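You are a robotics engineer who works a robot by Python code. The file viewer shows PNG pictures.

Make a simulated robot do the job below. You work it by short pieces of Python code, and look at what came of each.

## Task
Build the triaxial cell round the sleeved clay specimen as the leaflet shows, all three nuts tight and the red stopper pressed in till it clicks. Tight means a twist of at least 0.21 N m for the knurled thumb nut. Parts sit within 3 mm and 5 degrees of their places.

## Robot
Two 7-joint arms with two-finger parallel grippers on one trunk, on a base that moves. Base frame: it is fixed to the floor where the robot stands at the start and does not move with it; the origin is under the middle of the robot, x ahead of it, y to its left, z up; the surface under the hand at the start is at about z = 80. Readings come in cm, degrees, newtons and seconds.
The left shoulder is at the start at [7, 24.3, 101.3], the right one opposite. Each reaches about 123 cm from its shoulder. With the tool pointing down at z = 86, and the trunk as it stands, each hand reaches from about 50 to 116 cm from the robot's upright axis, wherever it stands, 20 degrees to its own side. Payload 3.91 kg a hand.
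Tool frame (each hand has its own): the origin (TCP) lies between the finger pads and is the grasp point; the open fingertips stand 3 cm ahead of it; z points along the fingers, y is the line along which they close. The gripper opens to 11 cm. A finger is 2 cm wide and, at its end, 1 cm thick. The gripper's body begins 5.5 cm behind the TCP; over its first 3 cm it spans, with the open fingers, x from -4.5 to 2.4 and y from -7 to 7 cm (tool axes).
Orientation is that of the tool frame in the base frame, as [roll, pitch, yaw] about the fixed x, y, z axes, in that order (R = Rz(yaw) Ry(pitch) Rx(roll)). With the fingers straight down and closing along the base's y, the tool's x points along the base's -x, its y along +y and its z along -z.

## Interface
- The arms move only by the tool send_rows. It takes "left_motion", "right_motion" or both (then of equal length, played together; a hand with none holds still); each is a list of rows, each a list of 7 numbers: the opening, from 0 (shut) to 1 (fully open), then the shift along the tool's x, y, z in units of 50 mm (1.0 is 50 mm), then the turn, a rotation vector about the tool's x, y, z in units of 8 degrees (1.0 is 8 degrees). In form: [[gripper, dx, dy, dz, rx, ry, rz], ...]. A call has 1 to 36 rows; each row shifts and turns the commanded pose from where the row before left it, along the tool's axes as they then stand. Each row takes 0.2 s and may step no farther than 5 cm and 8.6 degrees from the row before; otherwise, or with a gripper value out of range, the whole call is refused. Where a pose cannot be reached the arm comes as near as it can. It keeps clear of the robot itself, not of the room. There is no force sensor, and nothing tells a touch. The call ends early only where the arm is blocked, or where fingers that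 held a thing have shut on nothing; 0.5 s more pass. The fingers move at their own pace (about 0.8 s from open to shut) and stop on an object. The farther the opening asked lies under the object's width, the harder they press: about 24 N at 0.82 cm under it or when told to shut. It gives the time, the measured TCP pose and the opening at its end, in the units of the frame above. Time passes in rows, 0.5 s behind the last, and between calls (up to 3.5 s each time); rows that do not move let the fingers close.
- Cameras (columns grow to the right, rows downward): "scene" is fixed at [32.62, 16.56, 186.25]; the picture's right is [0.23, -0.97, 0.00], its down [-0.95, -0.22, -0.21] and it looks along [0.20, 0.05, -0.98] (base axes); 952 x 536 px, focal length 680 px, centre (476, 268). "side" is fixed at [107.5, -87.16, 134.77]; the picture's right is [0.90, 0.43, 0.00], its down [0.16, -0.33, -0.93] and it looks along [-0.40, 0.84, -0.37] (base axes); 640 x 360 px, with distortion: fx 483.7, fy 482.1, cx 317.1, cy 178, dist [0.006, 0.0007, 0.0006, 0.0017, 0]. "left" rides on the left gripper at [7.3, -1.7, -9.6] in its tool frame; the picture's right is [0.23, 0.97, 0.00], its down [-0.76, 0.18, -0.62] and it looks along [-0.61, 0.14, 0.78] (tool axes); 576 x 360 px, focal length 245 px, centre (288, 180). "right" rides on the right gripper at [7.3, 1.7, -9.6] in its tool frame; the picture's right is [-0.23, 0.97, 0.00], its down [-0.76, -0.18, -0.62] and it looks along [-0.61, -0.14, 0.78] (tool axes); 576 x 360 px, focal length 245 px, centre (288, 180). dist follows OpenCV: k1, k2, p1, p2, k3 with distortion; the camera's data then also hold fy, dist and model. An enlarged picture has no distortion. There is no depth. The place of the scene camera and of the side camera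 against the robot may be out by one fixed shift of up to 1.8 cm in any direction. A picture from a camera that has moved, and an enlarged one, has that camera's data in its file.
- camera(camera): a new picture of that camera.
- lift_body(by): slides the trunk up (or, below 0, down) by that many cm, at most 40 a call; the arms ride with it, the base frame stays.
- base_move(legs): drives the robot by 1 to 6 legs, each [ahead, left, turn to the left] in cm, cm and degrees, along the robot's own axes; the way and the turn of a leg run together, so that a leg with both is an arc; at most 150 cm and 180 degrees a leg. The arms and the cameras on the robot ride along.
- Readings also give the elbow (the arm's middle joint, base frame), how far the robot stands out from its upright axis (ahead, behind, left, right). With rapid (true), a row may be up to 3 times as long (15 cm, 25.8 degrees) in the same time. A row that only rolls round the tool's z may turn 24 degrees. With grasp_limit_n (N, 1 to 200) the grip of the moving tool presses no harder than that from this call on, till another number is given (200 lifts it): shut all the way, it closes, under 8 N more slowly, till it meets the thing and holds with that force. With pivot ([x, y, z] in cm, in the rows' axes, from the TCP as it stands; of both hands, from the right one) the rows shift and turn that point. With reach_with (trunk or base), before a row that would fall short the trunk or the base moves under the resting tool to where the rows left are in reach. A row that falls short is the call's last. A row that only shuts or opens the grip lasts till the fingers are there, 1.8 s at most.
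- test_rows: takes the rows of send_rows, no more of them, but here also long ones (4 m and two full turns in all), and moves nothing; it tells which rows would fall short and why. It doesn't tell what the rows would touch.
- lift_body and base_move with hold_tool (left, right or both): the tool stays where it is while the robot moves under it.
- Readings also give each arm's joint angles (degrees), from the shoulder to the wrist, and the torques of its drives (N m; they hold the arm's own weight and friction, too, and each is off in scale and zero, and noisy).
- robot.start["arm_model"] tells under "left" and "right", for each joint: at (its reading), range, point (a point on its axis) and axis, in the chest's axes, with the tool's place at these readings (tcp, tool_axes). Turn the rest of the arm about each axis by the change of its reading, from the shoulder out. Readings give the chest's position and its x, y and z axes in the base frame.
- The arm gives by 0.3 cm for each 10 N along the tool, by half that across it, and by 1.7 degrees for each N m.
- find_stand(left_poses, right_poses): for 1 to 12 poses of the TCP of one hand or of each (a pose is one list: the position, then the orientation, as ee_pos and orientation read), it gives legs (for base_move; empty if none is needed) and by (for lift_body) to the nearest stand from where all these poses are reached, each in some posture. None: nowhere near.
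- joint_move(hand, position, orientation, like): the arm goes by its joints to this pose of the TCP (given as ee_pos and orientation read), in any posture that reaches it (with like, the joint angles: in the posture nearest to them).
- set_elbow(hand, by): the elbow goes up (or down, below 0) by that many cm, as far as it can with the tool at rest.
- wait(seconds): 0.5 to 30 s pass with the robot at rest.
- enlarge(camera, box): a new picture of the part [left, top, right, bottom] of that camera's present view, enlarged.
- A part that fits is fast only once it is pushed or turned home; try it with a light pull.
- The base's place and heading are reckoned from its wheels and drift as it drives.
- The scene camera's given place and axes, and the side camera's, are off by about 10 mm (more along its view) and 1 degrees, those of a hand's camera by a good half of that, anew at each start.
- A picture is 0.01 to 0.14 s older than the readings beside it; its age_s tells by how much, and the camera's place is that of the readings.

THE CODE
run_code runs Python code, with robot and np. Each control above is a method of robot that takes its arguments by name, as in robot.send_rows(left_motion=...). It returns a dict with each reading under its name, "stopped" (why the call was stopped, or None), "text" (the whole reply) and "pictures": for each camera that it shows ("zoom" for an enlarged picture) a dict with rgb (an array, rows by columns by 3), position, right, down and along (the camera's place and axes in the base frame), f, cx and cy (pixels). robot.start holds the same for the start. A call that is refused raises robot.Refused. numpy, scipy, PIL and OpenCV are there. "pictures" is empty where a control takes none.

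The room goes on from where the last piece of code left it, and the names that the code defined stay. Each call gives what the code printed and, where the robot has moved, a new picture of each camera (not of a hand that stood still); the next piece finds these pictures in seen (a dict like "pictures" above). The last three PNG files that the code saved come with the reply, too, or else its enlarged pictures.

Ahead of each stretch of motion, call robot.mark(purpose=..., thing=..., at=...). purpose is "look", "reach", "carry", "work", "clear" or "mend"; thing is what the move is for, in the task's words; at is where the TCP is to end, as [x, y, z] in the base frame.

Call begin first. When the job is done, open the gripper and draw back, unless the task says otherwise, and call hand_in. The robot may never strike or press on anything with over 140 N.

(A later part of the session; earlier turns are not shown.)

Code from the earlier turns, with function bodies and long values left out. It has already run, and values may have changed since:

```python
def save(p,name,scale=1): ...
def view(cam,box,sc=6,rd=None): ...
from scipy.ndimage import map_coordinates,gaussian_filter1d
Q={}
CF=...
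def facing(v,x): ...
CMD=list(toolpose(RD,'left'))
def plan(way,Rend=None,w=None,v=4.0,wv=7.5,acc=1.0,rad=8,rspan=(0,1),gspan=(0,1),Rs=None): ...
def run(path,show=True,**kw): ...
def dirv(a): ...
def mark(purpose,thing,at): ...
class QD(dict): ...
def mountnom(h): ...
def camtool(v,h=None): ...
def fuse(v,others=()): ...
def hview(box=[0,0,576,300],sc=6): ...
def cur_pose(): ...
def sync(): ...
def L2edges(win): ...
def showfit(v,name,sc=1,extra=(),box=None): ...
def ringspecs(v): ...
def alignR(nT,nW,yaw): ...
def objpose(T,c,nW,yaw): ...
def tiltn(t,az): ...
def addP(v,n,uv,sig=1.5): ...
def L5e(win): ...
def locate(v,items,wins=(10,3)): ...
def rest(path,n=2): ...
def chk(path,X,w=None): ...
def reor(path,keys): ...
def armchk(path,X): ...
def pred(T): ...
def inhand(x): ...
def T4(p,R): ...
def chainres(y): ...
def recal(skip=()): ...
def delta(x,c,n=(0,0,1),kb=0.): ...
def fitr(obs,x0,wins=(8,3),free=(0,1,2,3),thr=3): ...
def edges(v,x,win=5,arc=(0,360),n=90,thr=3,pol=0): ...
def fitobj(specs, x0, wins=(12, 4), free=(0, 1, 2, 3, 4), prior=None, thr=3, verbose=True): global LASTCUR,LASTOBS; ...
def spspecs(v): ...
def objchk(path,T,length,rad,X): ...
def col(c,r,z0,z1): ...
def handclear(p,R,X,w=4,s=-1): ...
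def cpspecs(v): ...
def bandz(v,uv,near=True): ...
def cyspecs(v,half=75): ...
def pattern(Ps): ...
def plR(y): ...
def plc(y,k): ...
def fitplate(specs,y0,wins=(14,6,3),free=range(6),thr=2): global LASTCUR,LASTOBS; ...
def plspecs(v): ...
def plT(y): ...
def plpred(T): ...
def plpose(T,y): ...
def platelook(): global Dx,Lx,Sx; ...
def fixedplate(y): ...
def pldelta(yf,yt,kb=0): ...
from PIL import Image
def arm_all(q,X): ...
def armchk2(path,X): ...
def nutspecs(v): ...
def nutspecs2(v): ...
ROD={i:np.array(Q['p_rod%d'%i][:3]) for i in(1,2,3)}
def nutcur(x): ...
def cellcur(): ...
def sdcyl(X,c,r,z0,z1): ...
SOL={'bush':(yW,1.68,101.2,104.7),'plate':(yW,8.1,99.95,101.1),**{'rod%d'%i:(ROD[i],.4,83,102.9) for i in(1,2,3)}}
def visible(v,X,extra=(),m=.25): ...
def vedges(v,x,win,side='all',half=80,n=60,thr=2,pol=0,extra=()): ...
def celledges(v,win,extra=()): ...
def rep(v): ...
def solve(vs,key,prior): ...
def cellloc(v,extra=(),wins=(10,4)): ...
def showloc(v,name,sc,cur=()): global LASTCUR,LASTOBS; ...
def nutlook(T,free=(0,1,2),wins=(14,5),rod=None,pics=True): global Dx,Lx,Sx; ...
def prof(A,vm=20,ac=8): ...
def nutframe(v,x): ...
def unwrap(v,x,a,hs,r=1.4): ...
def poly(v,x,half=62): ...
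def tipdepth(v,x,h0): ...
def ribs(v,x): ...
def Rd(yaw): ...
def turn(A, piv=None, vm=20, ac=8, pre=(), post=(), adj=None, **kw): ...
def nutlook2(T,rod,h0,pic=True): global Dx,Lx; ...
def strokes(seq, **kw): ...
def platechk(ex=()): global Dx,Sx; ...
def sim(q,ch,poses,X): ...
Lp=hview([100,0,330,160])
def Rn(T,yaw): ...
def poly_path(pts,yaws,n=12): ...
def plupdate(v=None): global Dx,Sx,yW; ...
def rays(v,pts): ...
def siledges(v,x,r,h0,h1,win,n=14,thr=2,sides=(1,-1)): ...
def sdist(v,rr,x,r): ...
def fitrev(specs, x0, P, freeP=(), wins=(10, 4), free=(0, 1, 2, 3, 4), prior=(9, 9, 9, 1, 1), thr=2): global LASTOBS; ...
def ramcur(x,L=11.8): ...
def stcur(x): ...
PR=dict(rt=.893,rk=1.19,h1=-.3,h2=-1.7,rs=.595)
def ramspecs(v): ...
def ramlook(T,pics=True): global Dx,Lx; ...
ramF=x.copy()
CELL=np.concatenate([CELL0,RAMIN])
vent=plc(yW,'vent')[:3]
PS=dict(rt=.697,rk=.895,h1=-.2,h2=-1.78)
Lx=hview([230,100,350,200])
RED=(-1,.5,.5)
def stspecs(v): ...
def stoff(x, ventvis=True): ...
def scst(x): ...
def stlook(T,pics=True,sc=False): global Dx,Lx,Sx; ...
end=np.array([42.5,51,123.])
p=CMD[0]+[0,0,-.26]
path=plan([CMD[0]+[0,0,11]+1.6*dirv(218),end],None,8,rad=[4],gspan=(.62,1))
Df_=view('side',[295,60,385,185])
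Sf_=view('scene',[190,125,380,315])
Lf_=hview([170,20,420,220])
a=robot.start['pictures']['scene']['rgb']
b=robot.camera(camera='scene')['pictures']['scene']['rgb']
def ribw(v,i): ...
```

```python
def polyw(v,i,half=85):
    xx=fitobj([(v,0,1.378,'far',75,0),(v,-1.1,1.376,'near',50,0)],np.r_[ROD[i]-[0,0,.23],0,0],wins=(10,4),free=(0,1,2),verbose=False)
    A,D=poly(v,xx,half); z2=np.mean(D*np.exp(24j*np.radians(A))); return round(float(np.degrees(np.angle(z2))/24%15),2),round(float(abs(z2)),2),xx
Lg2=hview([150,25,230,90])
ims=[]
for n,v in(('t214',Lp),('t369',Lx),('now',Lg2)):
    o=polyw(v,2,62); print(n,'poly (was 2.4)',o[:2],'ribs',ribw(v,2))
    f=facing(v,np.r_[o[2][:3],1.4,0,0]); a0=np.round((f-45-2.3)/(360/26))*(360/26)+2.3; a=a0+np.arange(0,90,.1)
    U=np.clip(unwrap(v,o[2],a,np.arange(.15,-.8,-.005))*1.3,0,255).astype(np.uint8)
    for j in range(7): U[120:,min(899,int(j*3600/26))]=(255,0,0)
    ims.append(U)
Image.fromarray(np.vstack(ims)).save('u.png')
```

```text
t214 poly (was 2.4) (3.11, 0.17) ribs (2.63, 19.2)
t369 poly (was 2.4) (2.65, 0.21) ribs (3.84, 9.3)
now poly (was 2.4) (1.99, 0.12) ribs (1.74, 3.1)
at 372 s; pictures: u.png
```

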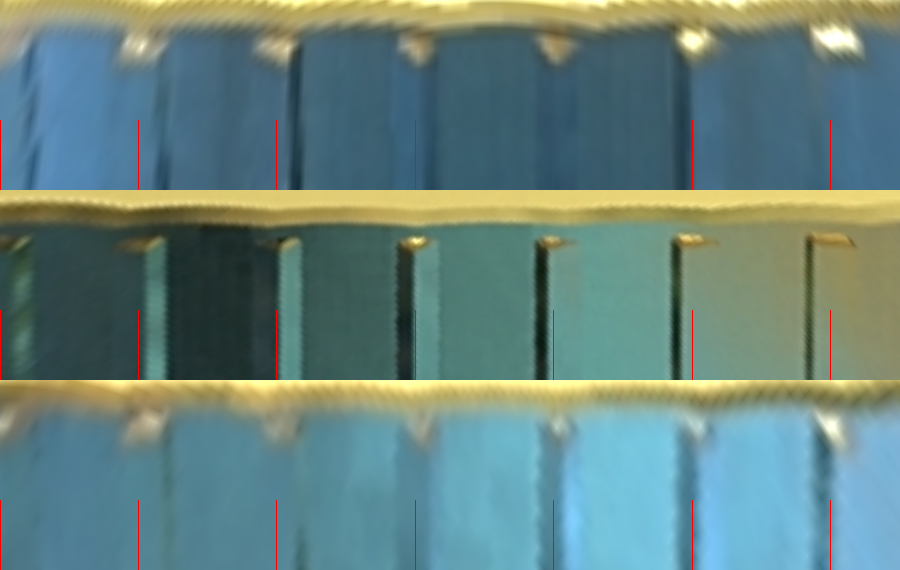

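Request:
hand_in()

```text
Handed in.
```

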